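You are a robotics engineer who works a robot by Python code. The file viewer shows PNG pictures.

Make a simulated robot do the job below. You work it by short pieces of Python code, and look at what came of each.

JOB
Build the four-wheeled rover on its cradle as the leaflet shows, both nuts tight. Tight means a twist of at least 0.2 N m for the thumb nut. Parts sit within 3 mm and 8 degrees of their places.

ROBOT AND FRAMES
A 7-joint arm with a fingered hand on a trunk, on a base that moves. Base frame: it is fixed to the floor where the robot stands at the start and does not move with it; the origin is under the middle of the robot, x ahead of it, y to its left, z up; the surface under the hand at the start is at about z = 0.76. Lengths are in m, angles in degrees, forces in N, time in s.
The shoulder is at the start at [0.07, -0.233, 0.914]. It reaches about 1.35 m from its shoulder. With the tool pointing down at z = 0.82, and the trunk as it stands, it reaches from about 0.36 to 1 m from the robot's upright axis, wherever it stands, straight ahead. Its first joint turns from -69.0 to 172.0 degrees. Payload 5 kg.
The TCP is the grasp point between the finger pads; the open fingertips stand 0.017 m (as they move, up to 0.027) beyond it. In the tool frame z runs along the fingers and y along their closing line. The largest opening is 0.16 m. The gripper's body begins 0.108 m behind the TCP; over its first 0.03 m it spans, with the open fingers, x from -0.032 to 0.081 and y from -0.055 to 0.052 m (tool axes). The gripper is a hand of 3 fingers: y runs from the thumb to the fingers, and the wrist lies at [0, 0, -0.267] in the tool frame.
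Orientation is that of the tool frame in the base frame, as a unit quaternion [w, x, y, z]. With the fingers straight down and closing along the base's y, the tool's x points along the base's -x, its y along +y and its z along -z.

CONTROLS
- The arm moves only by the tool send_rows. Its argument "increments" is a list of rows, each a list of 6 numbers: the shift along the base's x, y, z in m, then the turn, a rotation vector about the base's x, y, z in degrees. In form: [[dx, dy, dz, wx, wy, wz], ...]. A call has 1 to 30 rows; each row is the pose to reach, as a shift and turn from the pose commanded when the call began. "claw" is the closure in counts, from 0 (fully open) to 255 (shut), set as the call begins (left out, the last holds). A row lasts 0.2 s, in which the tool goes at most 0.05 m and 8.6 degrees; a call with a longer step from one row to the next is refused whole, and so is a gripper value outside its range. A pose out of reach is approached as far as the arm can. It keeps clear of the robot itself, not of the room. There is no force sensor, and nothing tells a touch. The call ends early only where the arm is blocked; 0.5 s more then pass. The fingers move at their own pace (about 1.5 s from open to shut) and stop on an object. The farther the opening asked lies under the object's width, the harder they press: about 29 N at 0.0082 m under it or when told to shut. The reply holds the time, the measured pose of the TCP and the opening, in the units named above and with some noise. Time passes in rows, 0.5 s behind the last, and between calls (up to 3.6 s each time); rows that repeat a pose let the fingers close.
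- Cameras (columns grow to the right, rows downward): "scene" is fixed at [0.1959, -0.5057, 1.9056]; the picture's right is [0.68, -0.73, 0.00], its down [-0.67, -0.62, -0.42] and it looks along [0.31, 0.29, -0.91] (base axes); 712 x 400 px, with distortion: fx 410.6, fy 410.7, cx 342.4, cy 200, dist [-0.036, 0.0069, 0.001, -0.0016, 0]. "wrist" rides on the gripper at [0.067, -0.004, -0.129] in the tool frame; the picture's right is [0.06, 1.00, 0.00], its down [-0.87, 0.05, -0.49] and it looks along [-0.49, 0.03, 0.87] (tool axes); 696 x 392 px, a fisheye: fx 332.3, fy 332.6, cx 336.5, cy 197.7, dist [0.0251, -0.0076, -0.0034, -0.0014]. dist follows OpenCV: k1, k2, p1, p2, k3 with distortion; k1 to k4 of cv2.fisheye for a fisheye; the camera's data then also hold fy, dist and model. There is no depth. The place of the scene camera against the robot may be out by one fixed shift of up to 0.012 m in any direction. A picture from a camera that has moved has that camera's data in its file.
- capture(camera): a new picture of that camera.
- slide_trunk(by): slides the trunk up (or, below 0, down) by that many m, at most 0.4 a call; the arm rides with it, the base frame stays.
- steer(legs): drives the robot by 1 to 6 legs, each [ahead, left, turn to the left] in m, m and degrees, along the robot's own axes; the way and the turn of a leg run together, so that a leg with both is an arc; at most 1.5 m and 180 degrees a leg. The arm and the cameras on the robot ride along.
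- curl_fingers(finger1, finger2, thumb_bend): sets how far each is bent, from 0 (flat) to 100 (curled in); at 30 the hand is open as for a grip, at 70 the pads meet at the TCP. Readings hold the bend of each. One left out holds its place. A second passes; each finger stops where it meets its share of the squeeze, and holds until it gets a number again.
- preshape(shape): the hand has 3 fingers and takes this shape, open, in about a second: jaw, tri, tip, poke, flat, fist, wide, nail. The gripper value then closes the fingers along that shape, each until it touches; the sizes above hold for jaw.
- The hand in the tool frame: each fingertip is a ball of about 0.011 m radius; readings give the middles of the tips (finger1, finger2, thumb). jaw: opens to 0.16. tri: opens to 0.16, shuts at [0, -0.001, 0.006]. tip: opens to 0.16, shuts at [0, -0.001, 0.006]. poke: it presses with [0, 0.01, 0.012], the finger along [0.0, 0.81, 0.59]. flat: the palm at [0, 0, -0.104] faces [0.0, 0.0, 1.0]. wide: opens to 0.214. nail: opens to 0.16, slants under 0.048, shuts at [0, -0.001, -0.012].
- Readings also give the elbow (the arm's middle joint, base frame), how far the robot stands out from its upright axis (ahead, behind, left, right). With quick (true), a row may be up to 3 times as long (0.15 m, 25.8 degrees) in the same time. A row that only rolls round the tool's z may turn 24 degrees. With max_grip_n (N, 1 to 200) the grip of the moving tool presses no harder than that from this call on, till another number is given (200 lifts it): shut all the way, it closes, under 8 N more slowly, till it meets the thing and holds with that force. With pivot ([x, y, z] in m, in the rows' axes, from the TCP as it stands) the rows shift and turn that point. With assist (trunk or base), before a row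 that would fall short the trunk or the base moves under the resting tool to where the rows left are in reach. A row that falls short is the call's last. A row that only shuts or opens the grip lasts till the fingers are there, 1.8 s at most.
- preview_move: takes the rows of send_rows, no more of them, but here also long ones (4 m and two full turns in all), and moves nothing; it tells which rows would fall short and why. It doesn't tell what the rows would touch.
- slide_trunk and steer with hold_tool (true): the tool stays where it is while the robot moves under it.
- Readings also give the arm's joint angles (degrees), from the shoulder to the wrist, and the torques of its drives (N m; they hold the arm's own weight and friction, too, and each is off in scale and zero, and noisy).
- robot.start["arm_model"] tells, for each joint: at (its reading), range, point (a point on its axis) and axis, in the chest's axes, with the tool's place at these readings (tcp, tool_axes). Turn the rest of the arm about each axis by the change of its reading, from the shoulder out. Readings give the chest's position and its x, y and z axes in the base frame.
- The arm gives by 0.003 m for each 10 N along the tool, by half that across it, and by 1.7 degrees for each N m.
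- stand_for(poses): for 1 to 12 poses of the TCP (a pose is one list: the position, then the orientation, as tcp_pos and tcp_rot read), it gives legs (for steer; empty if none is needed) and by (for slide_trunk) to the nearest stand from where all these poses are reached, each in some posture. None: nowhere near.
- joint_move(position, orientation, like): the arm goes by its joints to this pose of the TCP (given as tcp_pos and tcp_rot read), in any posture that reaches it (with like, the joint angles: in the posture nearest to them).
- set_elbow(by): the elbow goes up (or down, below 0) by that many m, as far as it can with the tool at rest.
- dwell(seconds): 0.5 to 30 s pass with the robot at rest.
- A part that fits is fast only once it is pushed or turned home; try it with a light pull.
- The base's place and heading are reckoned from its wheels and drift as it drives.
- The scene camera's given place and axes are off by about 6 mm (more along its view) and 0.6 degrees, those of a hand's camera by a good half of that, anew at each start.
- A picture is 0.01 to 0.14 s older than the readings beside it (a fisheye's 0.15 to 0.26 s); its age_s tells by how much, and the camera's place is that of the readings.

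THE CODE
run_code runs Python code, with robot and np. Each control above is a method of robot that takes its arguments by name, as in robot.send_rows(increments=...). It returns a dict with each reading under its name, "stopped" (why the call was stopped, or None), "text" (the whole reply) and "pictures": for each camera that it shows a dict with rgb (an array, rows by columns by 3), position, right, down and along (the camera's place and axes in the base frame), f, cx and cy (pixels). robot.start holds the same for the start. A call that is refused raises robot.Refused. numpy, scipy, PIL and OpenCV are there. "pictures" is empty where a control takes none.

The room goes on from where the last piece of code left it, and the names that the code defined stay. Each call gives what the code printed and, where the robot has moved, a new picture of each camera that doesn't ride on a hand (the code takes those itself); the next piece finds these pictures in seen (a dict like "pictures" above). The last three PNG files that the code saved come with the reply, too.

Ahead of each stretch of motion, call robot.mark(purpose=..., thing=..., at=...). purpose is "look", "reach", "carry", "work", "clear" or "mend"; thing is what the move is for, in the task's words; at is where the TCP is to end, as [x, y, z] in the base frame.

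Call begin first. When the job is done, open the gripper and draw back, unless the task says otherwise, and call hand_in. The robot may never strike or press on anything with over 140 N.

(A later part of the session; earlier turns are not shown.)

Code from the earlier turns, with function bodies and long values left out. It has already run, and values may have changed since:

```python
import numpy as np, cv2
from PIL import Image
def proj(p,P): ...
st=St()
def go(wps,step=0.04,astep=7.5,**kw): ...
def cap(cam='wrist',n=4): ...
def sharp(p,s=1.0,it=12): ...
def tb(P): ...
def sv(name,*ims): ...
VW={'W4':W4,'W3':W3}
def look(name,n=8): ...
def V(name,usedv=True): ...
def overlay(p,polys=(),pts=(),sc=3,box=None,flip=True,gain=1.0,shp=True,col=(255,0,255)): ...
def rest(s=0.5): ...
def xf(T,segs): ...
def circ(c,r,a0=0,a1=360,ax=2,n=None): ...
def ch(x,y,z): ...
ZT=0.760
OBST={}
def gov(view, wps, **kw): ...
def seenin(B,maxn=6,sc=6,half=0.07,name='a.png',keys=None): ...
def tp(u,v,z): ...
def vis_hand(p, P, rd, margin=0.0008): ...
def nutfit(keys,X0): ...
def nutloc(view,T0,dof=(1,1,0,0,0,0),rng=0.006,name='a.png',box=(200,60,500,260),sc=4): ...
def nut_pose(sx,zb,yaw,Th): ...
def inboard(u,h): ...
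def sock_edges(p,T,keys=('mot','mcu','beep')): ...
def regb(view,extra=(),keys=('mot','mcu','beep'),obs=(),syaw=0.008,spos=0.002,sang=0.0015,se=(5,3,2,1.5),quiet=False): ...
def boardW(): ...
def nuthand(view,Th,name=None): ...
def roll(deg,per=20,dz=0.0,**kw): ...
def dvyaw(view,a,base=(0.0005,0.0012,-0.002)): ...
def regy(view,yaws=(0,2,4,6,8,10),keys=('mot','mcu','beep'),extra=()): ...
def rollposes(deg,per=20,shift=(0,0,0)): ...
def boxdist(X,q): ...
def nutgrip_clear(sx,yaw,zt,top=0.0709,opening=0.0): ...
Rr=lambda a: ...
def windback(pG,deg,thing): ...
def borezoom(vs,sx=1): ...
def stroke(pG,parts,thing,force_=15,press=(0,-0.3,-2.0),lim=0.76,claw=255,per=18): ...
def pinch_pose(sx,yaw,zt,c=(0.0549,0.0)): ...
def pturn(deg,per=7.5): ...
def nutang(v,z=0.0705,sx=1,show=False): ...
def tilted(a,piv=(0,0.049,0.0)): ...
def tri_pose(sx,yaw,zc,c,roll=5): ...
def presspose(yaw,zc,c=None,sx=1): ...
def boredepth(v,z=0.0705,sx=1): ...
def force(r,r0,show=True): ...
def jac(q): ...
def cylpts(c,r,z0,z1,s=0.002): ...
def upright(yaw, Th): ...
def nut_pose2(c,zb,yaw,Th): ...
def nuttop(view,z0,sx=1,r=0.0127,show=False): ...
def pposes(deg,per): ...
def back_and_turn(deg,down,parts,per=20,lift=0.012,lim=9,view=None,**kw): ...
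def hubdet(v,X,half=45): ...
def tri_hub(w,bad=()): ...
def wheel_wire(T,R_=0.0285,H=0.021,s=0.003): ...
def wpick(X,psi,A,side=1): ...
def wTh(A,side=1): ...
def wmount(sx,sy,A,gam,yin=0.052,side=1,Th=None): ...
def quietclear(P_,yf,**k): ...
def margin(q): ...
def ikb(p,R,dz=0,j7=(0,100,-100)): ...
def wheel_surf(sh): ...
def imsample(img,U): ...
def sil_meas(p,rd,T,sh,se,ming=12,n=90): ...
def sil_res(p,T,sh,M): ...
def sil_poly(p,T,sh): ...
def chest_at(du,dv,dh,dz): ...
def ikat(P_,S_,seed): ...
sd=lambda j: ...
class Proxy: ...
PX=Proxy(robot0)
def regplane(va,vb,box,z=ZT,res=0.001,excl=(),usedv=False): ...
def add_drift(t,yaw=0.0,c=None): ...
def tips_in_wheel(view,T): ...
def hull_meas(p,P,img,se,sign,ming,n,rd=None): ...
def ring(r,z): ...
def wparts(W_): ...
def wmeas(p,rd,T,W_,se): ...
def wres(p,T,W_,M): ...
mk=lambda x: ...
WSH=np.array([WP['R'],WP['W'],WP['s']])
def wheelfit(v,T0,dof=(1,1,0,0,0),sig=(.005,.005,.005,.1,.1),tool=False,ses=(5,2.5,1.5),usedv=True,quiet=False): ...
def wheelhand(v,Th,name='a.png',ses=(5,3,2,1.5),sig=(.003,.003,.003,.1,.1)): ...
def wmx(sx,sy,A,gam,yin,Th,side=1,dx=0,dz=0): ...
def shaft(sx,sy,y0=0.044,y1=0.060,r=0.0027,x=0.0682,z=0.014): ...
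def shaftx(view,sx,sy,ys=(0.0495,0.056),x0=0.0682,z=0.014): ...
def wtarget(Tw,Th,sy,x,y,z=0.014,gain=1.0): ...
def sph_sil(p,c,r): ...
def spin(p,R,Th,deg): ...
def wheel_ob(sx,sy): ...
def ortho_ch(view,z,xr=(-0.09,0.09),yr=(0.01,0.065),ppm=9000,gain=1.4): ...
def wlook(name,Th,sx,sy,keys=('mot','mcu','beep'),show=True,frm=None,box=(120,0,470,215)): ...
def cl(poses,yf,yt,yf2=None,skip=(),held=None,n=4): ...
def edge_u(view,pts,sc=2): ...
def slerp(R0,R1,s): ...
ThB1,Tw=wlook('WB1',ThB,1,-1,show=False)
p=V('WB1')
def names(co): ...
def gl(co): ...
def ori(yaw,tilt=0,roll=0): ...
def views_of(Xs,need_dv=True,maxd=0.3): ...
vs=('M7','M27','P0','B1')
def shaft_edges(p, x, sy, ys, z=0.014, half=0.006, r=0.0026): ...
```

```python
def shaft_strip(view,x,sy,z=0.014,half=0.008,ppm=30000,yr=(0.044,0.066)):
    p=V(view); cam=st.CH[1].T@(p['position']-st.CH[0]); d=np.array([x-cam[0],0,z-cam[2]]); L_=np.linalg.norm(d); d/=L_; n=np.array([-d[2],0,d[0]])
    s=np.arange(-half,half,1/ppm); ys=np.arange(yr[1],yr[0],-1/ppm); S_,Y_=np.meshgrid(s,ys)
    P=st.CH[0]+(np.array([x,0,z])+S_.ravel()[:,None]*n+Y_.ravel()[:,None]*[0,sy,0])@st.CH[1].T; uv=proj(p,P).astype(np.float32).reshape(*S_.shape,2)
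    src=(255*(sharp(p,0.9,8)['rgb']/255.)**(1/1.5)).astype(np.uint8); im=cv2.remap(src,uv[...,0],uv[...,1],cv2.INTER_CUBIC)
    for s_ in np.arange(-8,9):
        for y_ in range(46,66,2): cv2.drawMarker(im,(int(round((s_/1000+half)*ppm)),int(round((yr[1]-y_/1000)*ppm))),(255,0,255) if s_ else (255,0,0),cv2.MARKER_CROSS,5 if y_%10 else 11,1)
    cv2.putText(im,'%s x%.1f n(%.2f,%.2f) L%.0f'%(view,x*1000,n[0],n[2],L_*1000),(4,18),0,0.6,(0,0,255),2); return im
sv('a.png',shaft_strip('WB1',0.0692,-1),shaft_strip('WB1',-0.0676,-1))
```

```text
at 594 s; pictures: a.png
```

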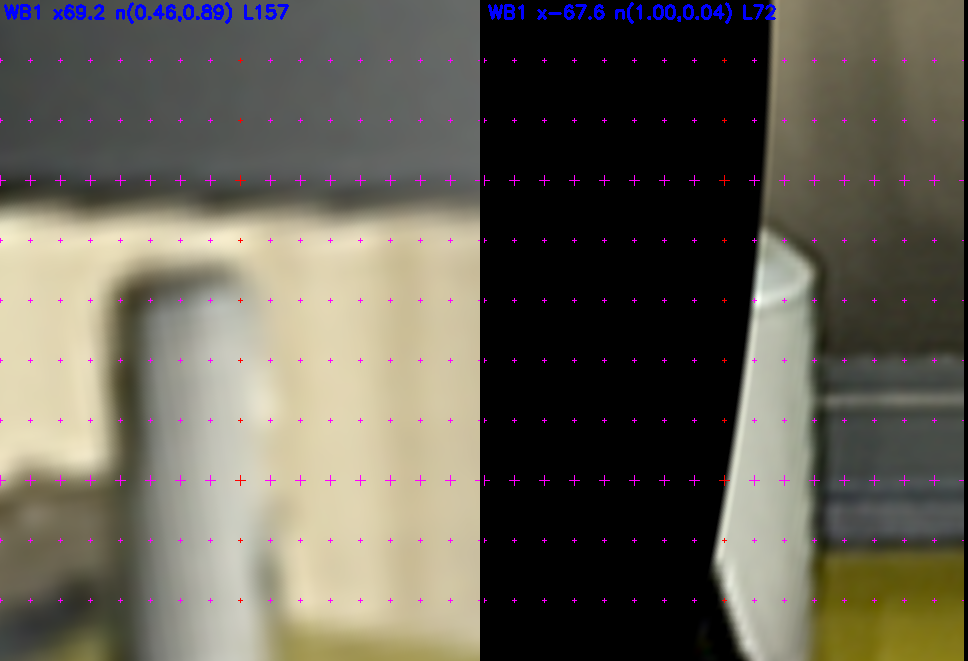

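```python
p1,R1=spin(st.p+st.CH[1]@np.array([0.0024,0.0044,-0.0029]),st.R,ThB1,-12)
print(cl((p1,R1),.040,.033,.022,n=4))
PX.mark(purpose='carry',thing='third wheel, onto the right rear shaft',at=p1.tolist())
go([(p1,R1)],astep=4.5); rest(); r0=dict(st.last)
ThB2,Tw=wlook('WB2',ThB1,1,-1,show=False)
p=V('WB2'); sv('a.png',overlay(p,shaft(1,-1,x=0.0692)+shaft(-1,-1,x=0.0676)+boardW()+[sil_poly(p,Tw,WSH)]+xf(Tw,[circ((0,0,0),0.0027)]),sc=3,box=(0,0,520,220),gain=1.4))
sv('b.png',shaft_strip('WB2',0.0692,-1),shaft_strip('WB2',-0.0676,-1))
```

```text
[('green', 15.8, 'thprox'), ('card', 16.1, 'f2prox'), ('cradle', 16.2, 'thmid'), ('table', 16.5, 'thtip')]
t 595.6 tcp [0.436, -0.106, 0.8134] err mm [ 1.6  0.6 -0.7] deg [-0.  -0.1  0.1] gap 0.0448 stopped None
 wheel WB2 {'t': 80, 'g': 26} med 0.12 d [-0.6  0.1 -0.   0.8  2.5] sd [0.48 0.12 0.06 1.92 2.06]
  centre in tool [12.3  2.1  7.4] A 63.8 skew 12.8
 regb WB2 n 55 / 75 med 0.24 dv [ 0.2 -1.8 -0.9] [-0.    0.   -0.01 -0.13]
  wheel inner centre [ 69.3 -63.3  14.1] axis [-0.1  0.1]
at 596 s; pictures: scene, a.png, b.png
```

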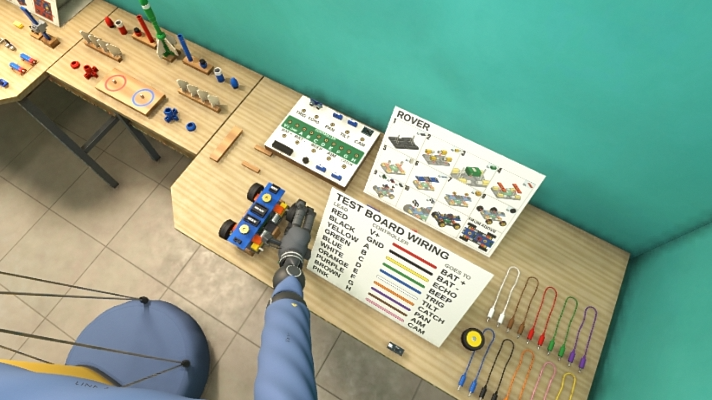

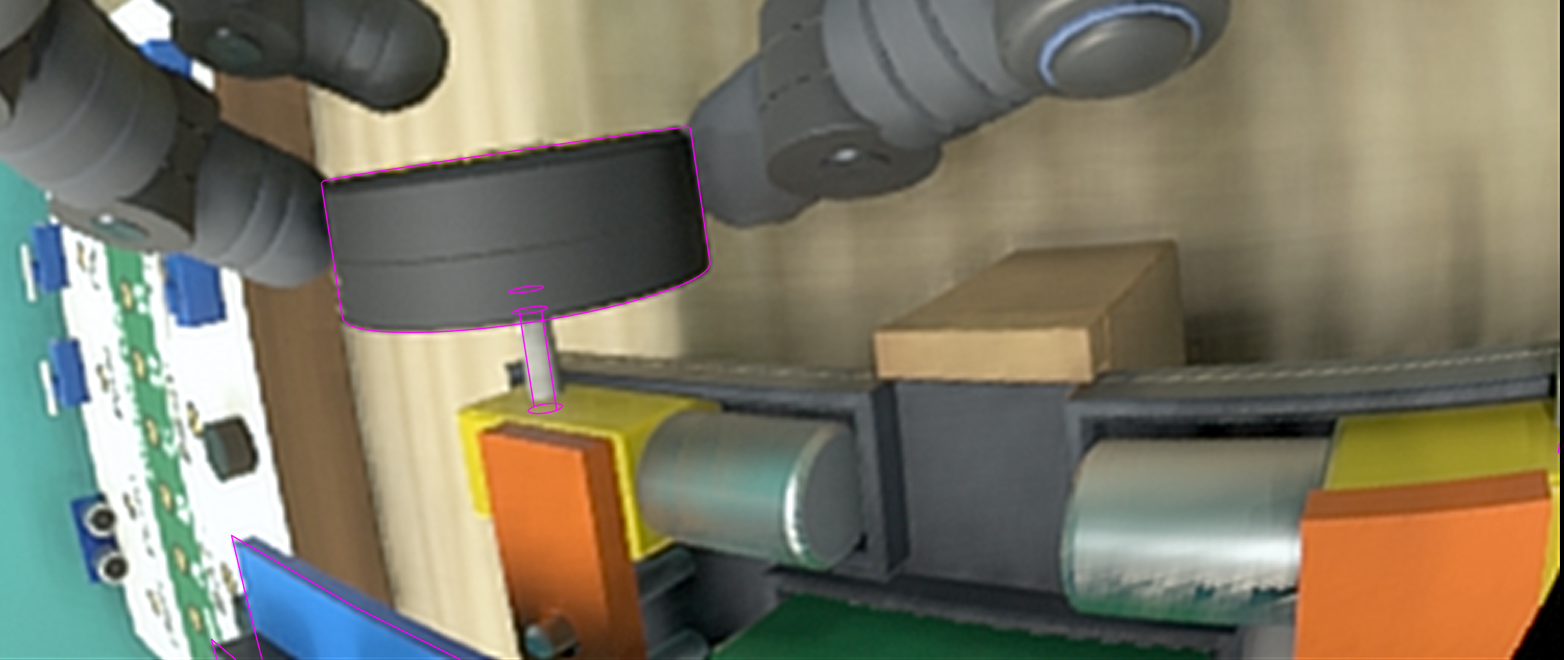

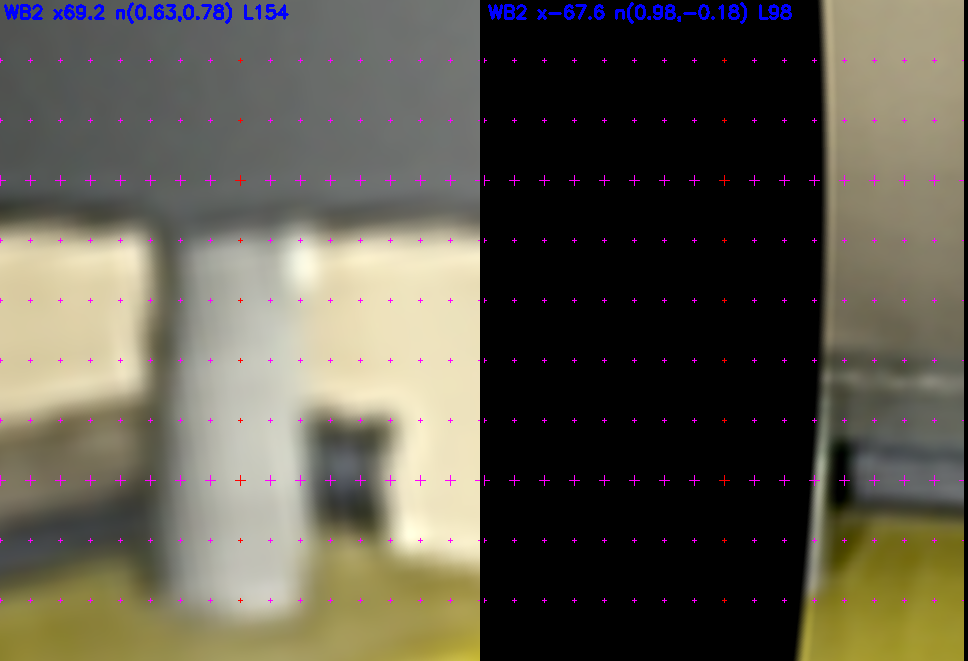

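```python
pt=st.p+st.CH[1]@np.array([-0.0002,0.008,-0.0005])
PX.mark(purpose='work',thing='third wheel, pushed onto the right rear shaft',at=pt.tolist())
go([(st.p+st.CH[1]@np.array([-0.0002,0.002,-0.0005]),None),(pt,None,0.0015)]); rest(); force(st.last,r0)
ThB3,Tw=wlook('WB3',ThB2,1,-1,frm='WB2',box=(120,0,500,215))
```

```text
t 597.4 tcp [0.4337, -0.0997, 0.814] err mm [ 1.2 -0.9  0.4] deg [ 0.  -0.2  0. ] gap 0.0448 stopped None
  F(chassis axes) [ 1.   0.2 -0.9] resid [ 0.57  0.12  0.01  0.42 -0.03 -0.09  0.05]
 wheel WB3 {'t': 72, 'g': 26} med 0.18 d [-1.5  0.2  0.2 -1.5 54.2] sd [0.33 0.12 0.17 2.04 6.64]
  centre in tool [12.8  2.2  6. ] A 66.9 skew 12.9
 regb WB3 n 76 / 106 med 0.3 dv [ 0.1 -1.4 -1.4] [-0.01  0.01 -0.02 -0.47]
  wheel inner centre [ 65.9 -56.   16.1] axis [ 2.  -1.9]
at 598 s; pictures: scene, a.png
```

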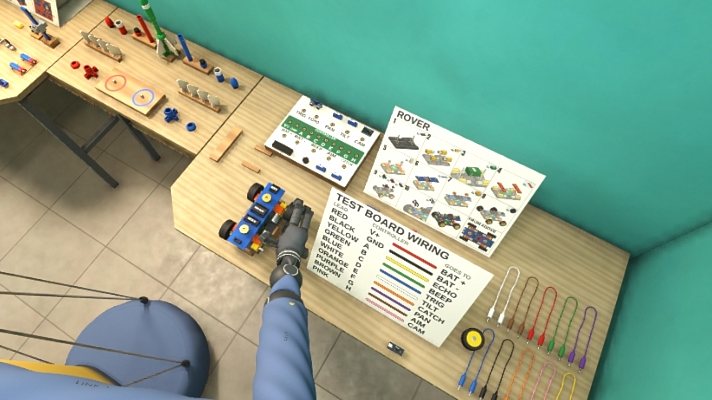

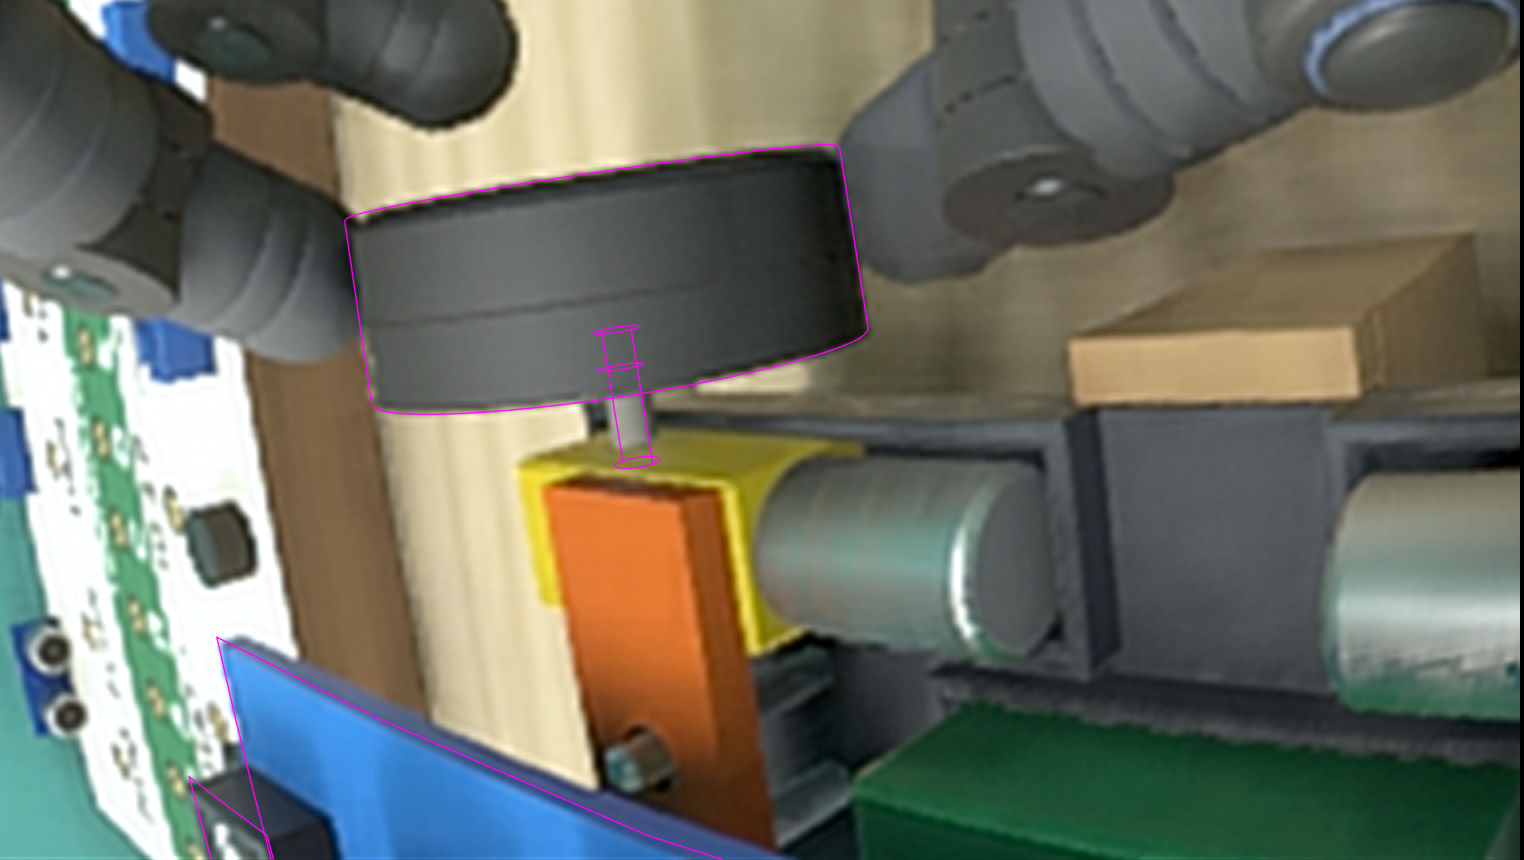

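```python
sv('b.png',shaft_strip('WB2',0.0692,-1,yr=(0.040,0.062)),shaft_strip('WB3',0.0692,-1,yr=(0.040,0.062)),shaft_strip('WB3',-0.0676,-1,yr=(0.040,0.062)))
for v in('WB1','WB2','WB3'): print(np.round(st.CH[1].T@(V(v)['position']-st.CH[0])*1000,1),np.round(st.CH[1].T@(V(v,False)['position']-st.CH[0])*1000,1))
for v,Th in(('WB2',ThB2),('WB3',ThB3)): print(np.round(Th[0]*1000,1))
T_=wheelhand('WB3',ThB3,name='a.png')
```

```text
[-70.4 -87.1  86.1] [-69.7 -89.3  87.1]
[-49.9 -86.5 110.9] [-50.  -84.8 111.8]
[-52.  -78.3 111.4] [-51.5 -77.4 112.8]
[21.5 -0.  12. ]
[22.3  0.1 10.1]
 wheel WB3 {'t': 77, 'g': 26} med 0.17 d [ 0.2 -0.  -0.2  1.5  8.5] sd [0.34 0.11 0.15 2.   6.35]
  centre in tool [12.9  2.1  6.2] A 67.4 skew 12.8
at 598 s; pictures: b.png, a.png
```

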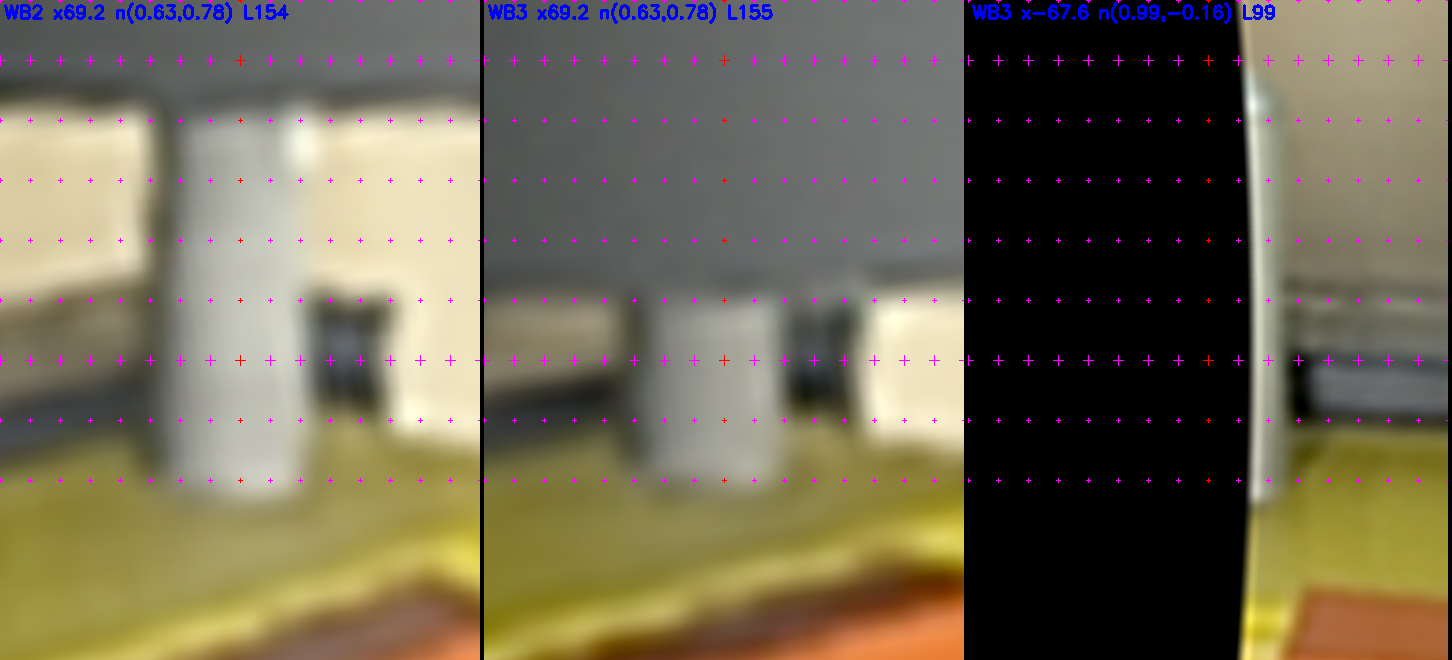

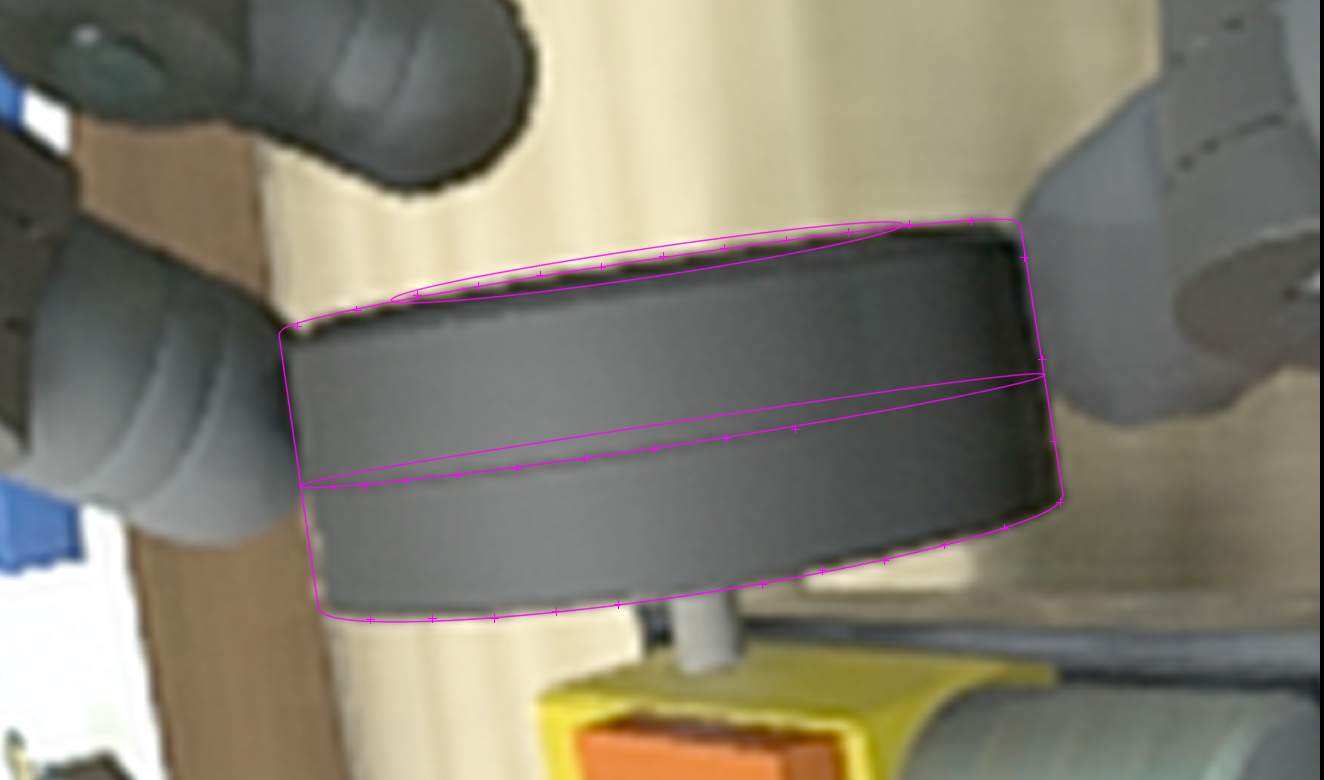

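```python
cw=st.CH[1].T@(Tw[0]-st.CH[0])
p1,R1=wtarget(Tw,ThB3,-1,cw[0],-cw[1],z=cw[2])
p2=p1+st.CH[1]@np.array([0,0.006,0]); print(cl((p2,R1),.040,.033,.022,n=4))
gov('WB3',[(p1,R1),(p2,R1,0.0015)]); rest(); force(st.last,r0)
ThB4,Tw=wlook('WB4',ThB3,1,-1,frm='WB3',box=(120,0,500,215))
sv('b.png',shaft_strip('WB4',0.0692,-1,yr=(0.040,0.062)),shaft_strip('WB4',-0.0676,-1,yr=(0.040,0.062)))
```

```text
[('cradle', 2.9, 'thmid'), ('walls', 6.6, 'thtip'), ('motFR', 14.1, 'thtip'), ('table', 15.4, 'thtip')]
t 599.2 tcp [0.4301, -0.095, 0.8141] err mm [-0.2 -1.8 -0.3] deg [-0.1  0.1  0.1] gap 0.0448 stopped None
  F(chassis axes) [ 1.2  4.  -0.8] resid [ 0.92  0.17  0.22  0.89 -0.08 -0.21  0.12]
 wheel WB4 {'t': 60, 'g': 27} med 0.23 d [-0.1 -0.1  0.  -2.7  8.4] sd [0.4  0.16 0.17 2.25 7.1 ]
  centre in tool [12.8  2.1  5.9] A 67.4 skew 13.0
 regb WB4 n 116 / 153 med 0.24 dv [ 5.6 -0.4 -3. ] [-0.01  0.01 -0.02 -0.45]
  wheel inner centre [ 71.8 -50.2  14.1] axis [ 0.5 -0.1]
at 600 s; pictures: scene, a.png, b.png
```

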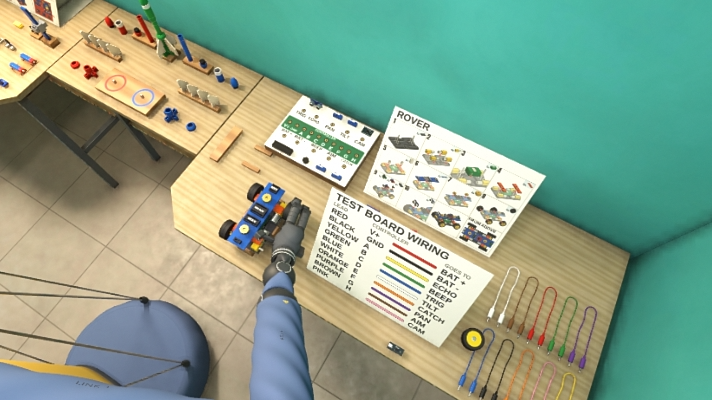

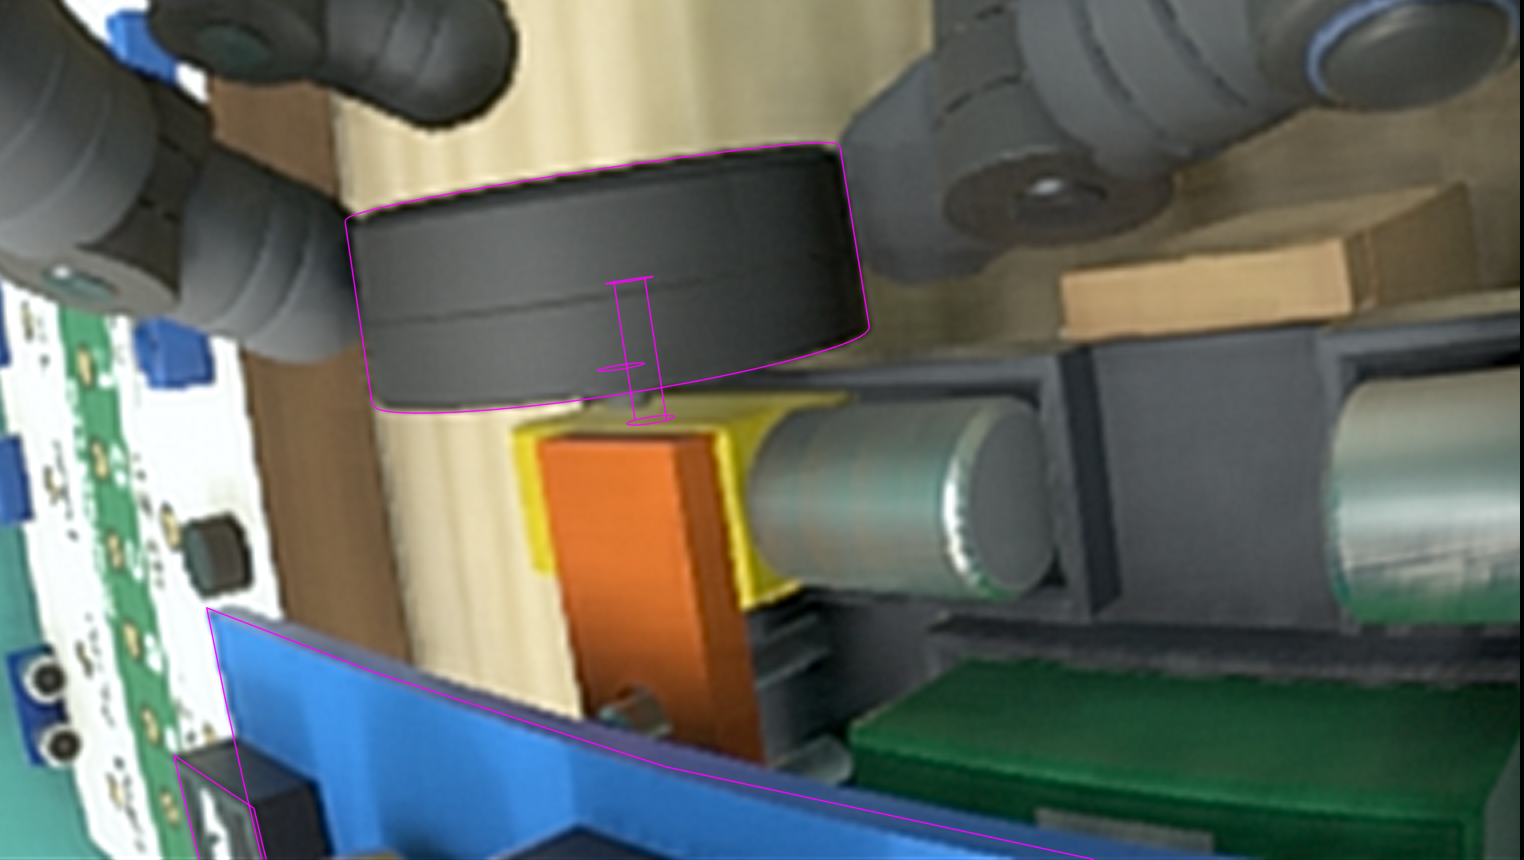

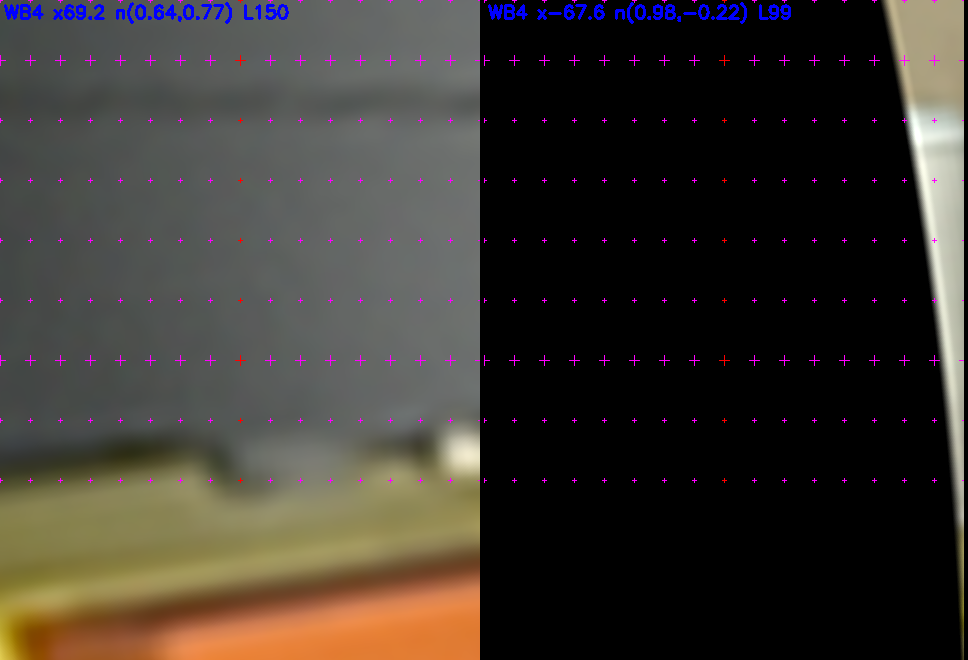

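```python
pt=st.p+st.CH[1]@np.array([0.0003,0.005,0])
PX.mark(purpose='work',thing='third wheel, pressed home',at=pt.tolist())
go([(pt,None,0.0018)]); rest(); force(st.last,r0); look('WB5')
ThB5=wheelhand('WB5',ThB4,name=None)
sv('a.png',np.concatenate([overlay(V(v),sc=4,box=(120,50,440,190),gain=1.7) for v in('WB4','WB5')],0))
```

```text
t 600.5 tcp [0.4301, -0.0934, 0.814] err mm [ 0.6 -5.2 -0.4] deg [-0.2  0.2 -0. ] gap 0.0455 stopped None
  F(chassis axes) [ 1.8 10.8 -0.9] resid [ 0.3  -0.03  0.12  0.95 -0.02 -0.25  0.09]
 wheel WB5 {'t': 60, 'g': 28} med 0.22 d [ 0.1  0.2  0.8 -3.8  5.7] sd [0.37 0.18 0.16 2.16 6.74]
  centre in tool [12.1  2.5  5.6] A 67.7 skew 13.3
at 601 s; pictures: scene, a.png
```

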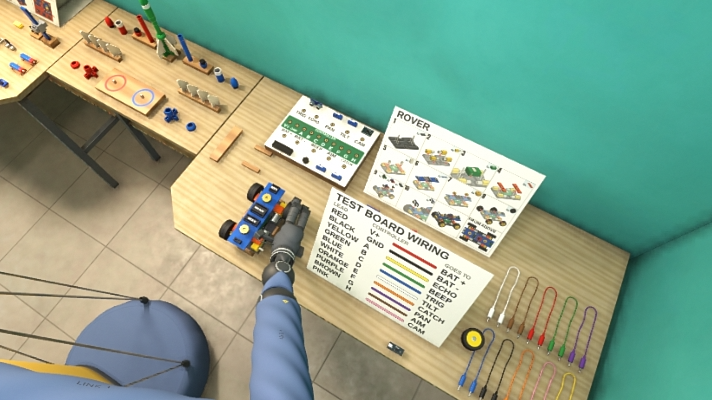

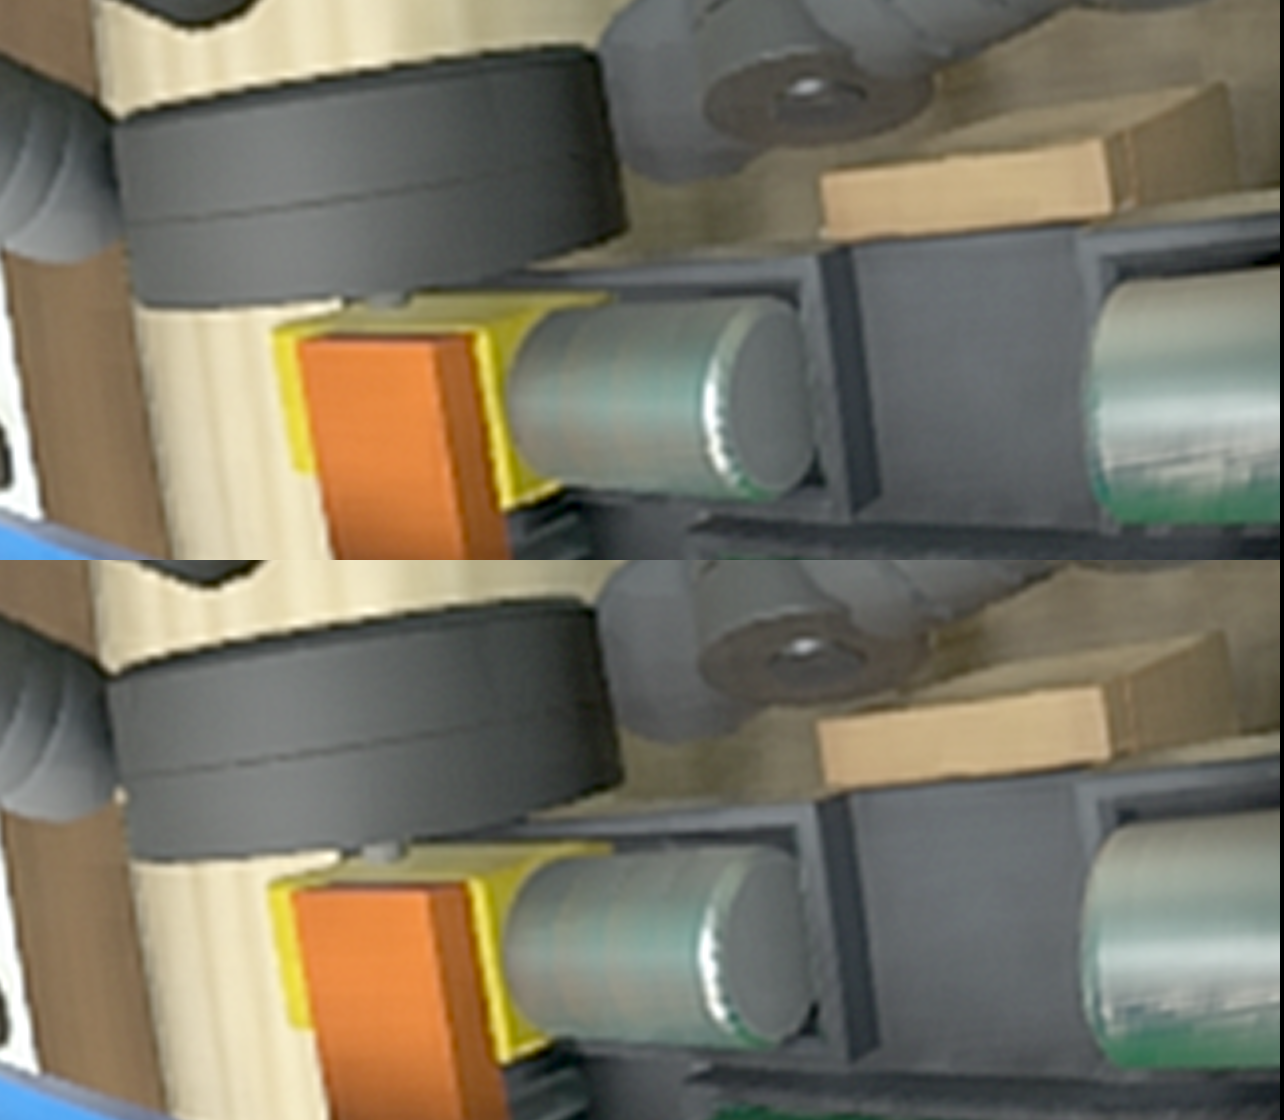

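```python
pp=st.p+st.CH[1]@np.array([0,-0.009,0])
PX.mark(purpose='work',thing='third wheel, light pull to check the fit',at=pp.tolist())
go([(pp,None,0.003)]); rest(); force(st.last,r0); look('WB6')
ThB6=wheelhand('WB6',ThB5,name=None)
sv('a.png',np.concatenate([overlay(V(v),sc=4,box=(120,50,440,190),gain=1.7) for v in('WB5','WB6')],0))
```

```text
t 601.9 tcp [0.4326, -0.0961, 0.8144] err mm [ 1.1  0.9 -0. ] deg [-0.1  0.3  0.4] gap 0.0454 stopped None
  F(chassis axes) [ 2.  -2.1 -0.3] resid [ 0.15 -0.03 -0.02  0.38 -0.   -0.1   0.13]
 wheel WB6 {'t': 63, 'g': 26} med 0.19 d [ -0.2  -0.2  -0.9   2.1 -13.2] sd [0.39 0.16 0.17 2.27 7.12]
  centre in tool [13.   2.1  5.8] A 66.9 skew 13.2
at 602 s; pictures: scene, a.png
```

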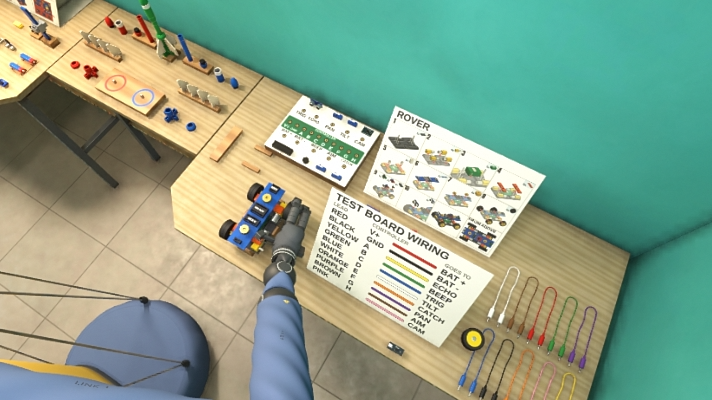

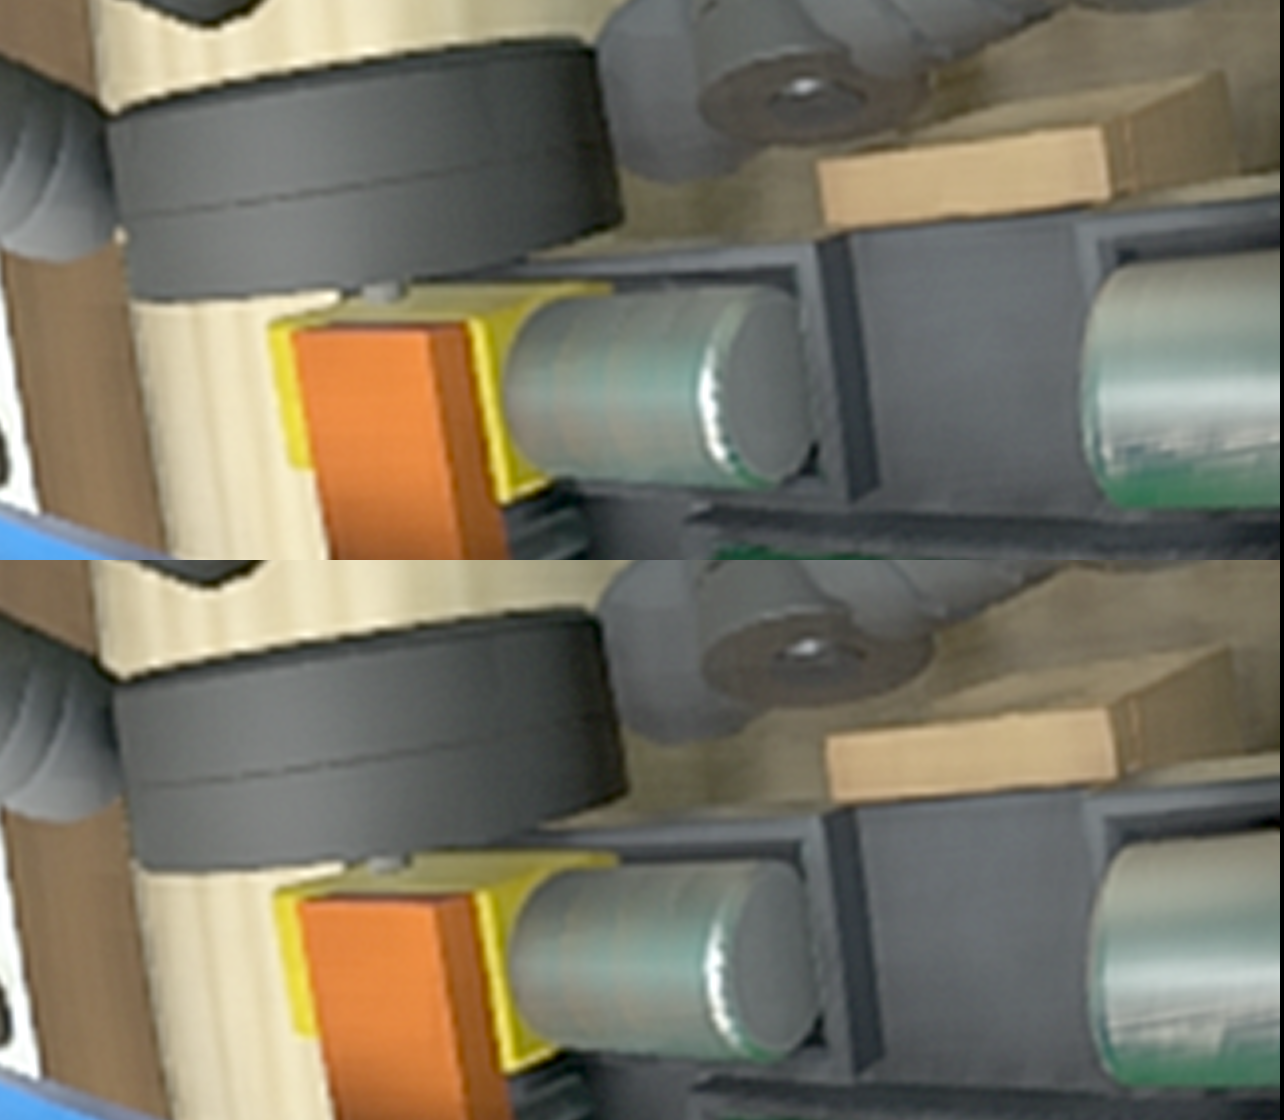

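```python
OBST['wRR']=wheel_ob(1,-1)
XD=tp(0.377,-0.769,0.775)
seenin(XD,maxn=4,half=0.13,name='b.png')
c=cap('scene',8); 
Cd=OBST['card']; Ct=np.array([tb(x) for x in Cd]); print(Ct.min(0),Ct.max(0))
sv('a.png',overlay(c,[],Cd[Ct[:,1]<-0.705][::3],sc=8,box=(370,270,560,400),flip=False))
```

```text
[('J2', np.float64(0.23), [53.0, 143.0]), ('J3', np.float64(0.24), [79.0, 128.0]), ('J1', np.float64(0.25), [79.0, 123.0]), ('C2', np.float64(0.28), [161.0, 329.0]), ('C4', np.float64(0.28), [162.0, 331.0]), ('C4g', np.float64(0.28), [162.0, 331.0]), ('C3', np.float64(0.28), [162.0, 331.0]), ('D6', np.float64(0.29), [15.0, 91.0]), ('D7h', np.float64(0.3), [19.0, 83.0]), ('D8', np.float64(0.3), [18.0, 83.0]), ('C4h', np.float64(0.3), [175.0, 298.0]), ('C1', np.float64(0.3), [168.0, 297.0]), ('D3', np.float64(0.32), [525.0, 336.0]), ('D2', np.float64(0.33), [510.0, 308.0])]
[ 0.302      -0.71090679  0.76      ] [ 0.50785732 -0.28187434  1.029     ]
at 602 s; pictures: b.png, a.png
```

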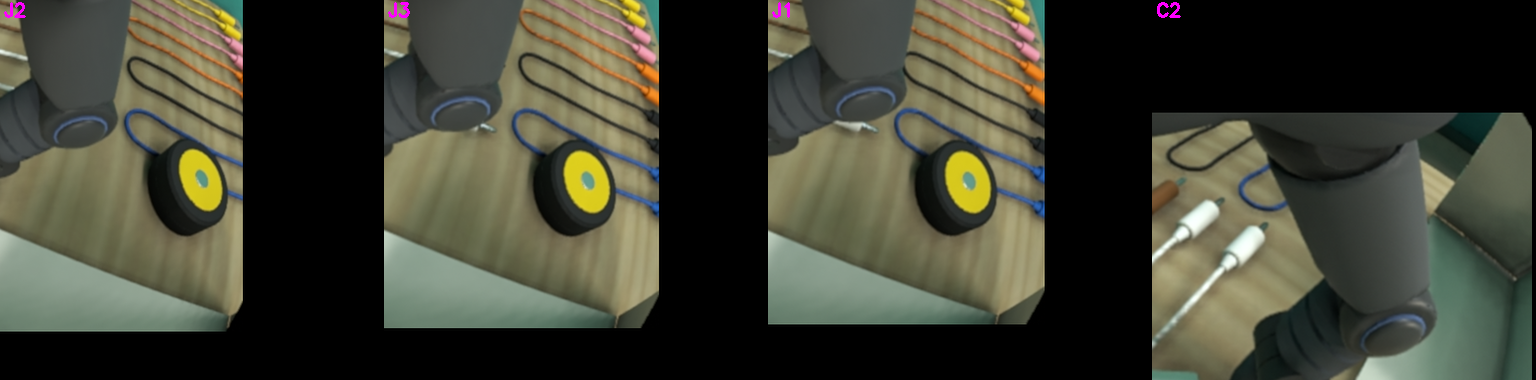

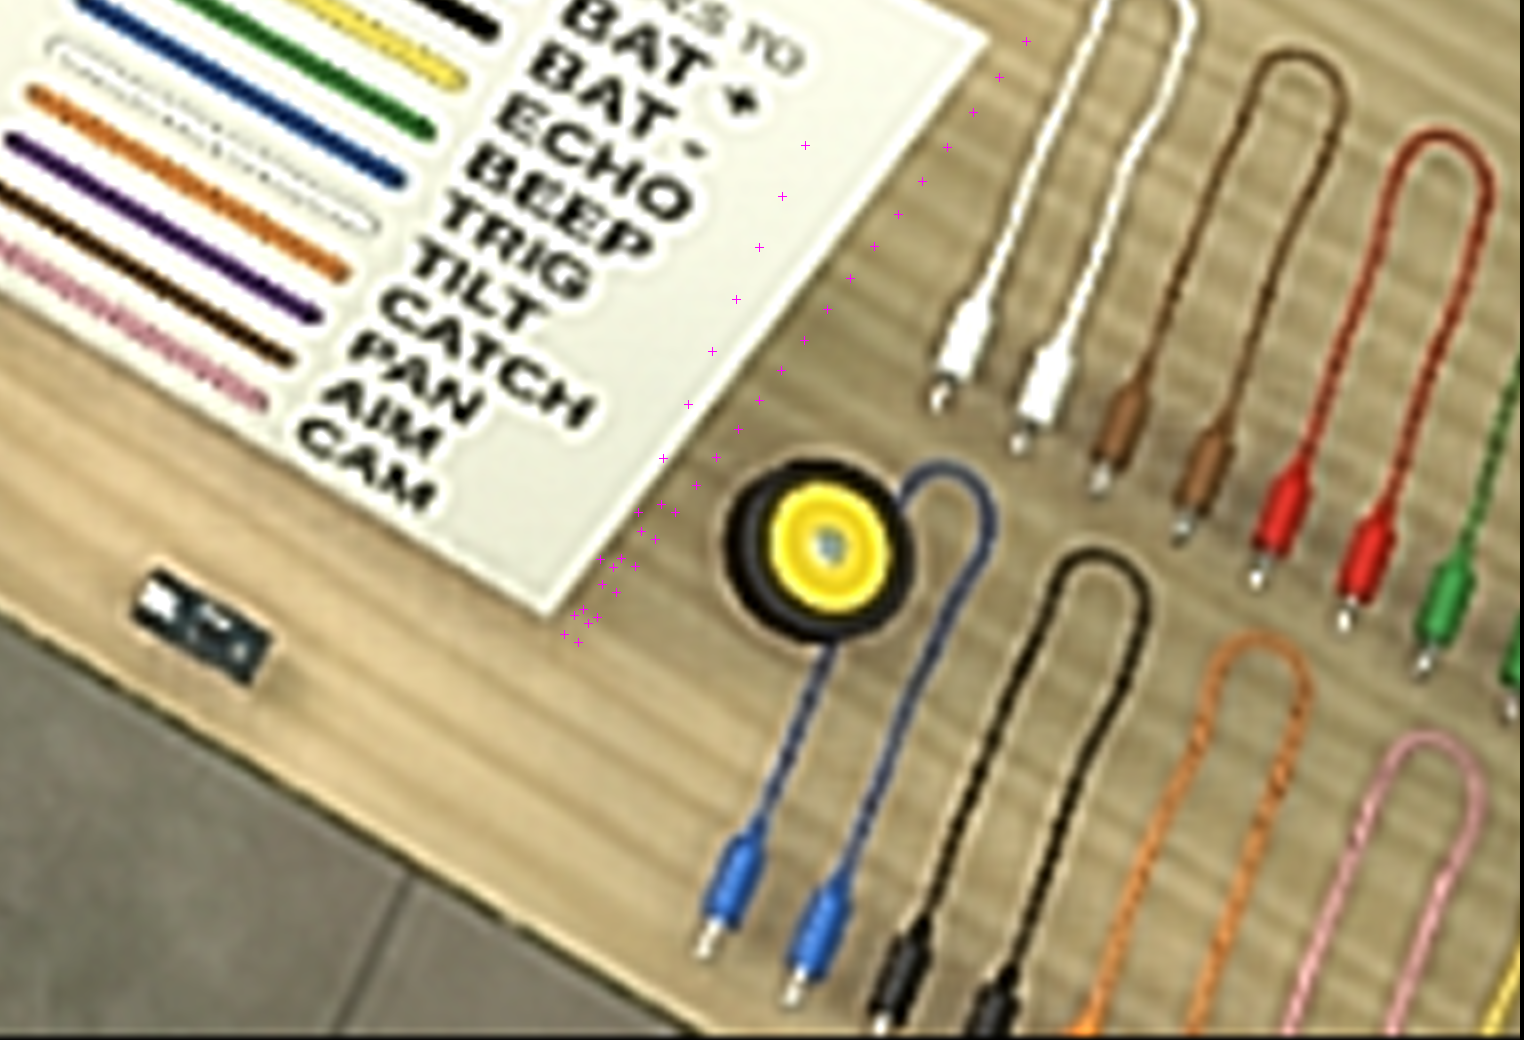

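```python
print([ (k,np.round(tb(V(k)['position']),3).tolist()) for k in('J1','J3','H1','D3','D2')])
im=[]
for v in('J3','J1'):
    TD_=wheelfit(v,(tp(0.377,-0.769,ZT),np.eye(3)),dof=(1,1,0,1,1),sig=(.01,.01,.003,.05,.05),ses=(10,6,3,2,1.5)); print(np.round(tb(TD_[0]),4),np.round(TD_[1][:,2],3))
    p=V(v); im.append(overlay(p,[sil_poly(p,TD_,WSH),np.array([tp(u,-0.71,ZT) for u in np.linspace(0.3,0.5,8)]),np.array([tp(u,-0.70,ZT) for u in np.linspace(0.3,0.5,8)])],sc=4,box=(0,0,200,220),gain=1.4))
sv('a.png',*im)
sv('b.png',overlay(V('H1'),[np.array([tp(u,-0.70,ZT) for u in np.linspace(0.3,0.5,8)])],sc=2,gain=1.2))
```

```text
[('J1', [0.508, -0.652, 0.951]), ('J3', [0.505, -0.651, 0.947]), ('H1', [0.225, -0.342, 0.933]), ('D3', [0.612, -0.611, 0.915]), ('D2', [0.618, -0.613, 0.944])]
 wheel J3 {'t': 84, 'h': 70, 'g': 0} med 0.34 d [-4.6 -5.9 -1.3 -2.5] sd [0.09 0.09 5.43 5.48]
[ 0.3713 -0.7739  0.76  ] [-0.003  0.001  1.   ]
 wheel J1 {'t': 84, 'h': 70, 'g': 0} med 0.17 d [ -2.4  -4.7   1.2 -17.6] sd [0.07 0.07 4.79 5.16]
[ 0.3739 -0.7732  0.76  ] [-0.018 -0.001  1.   ]
at 602 s; pictures: a.png, b.png
```

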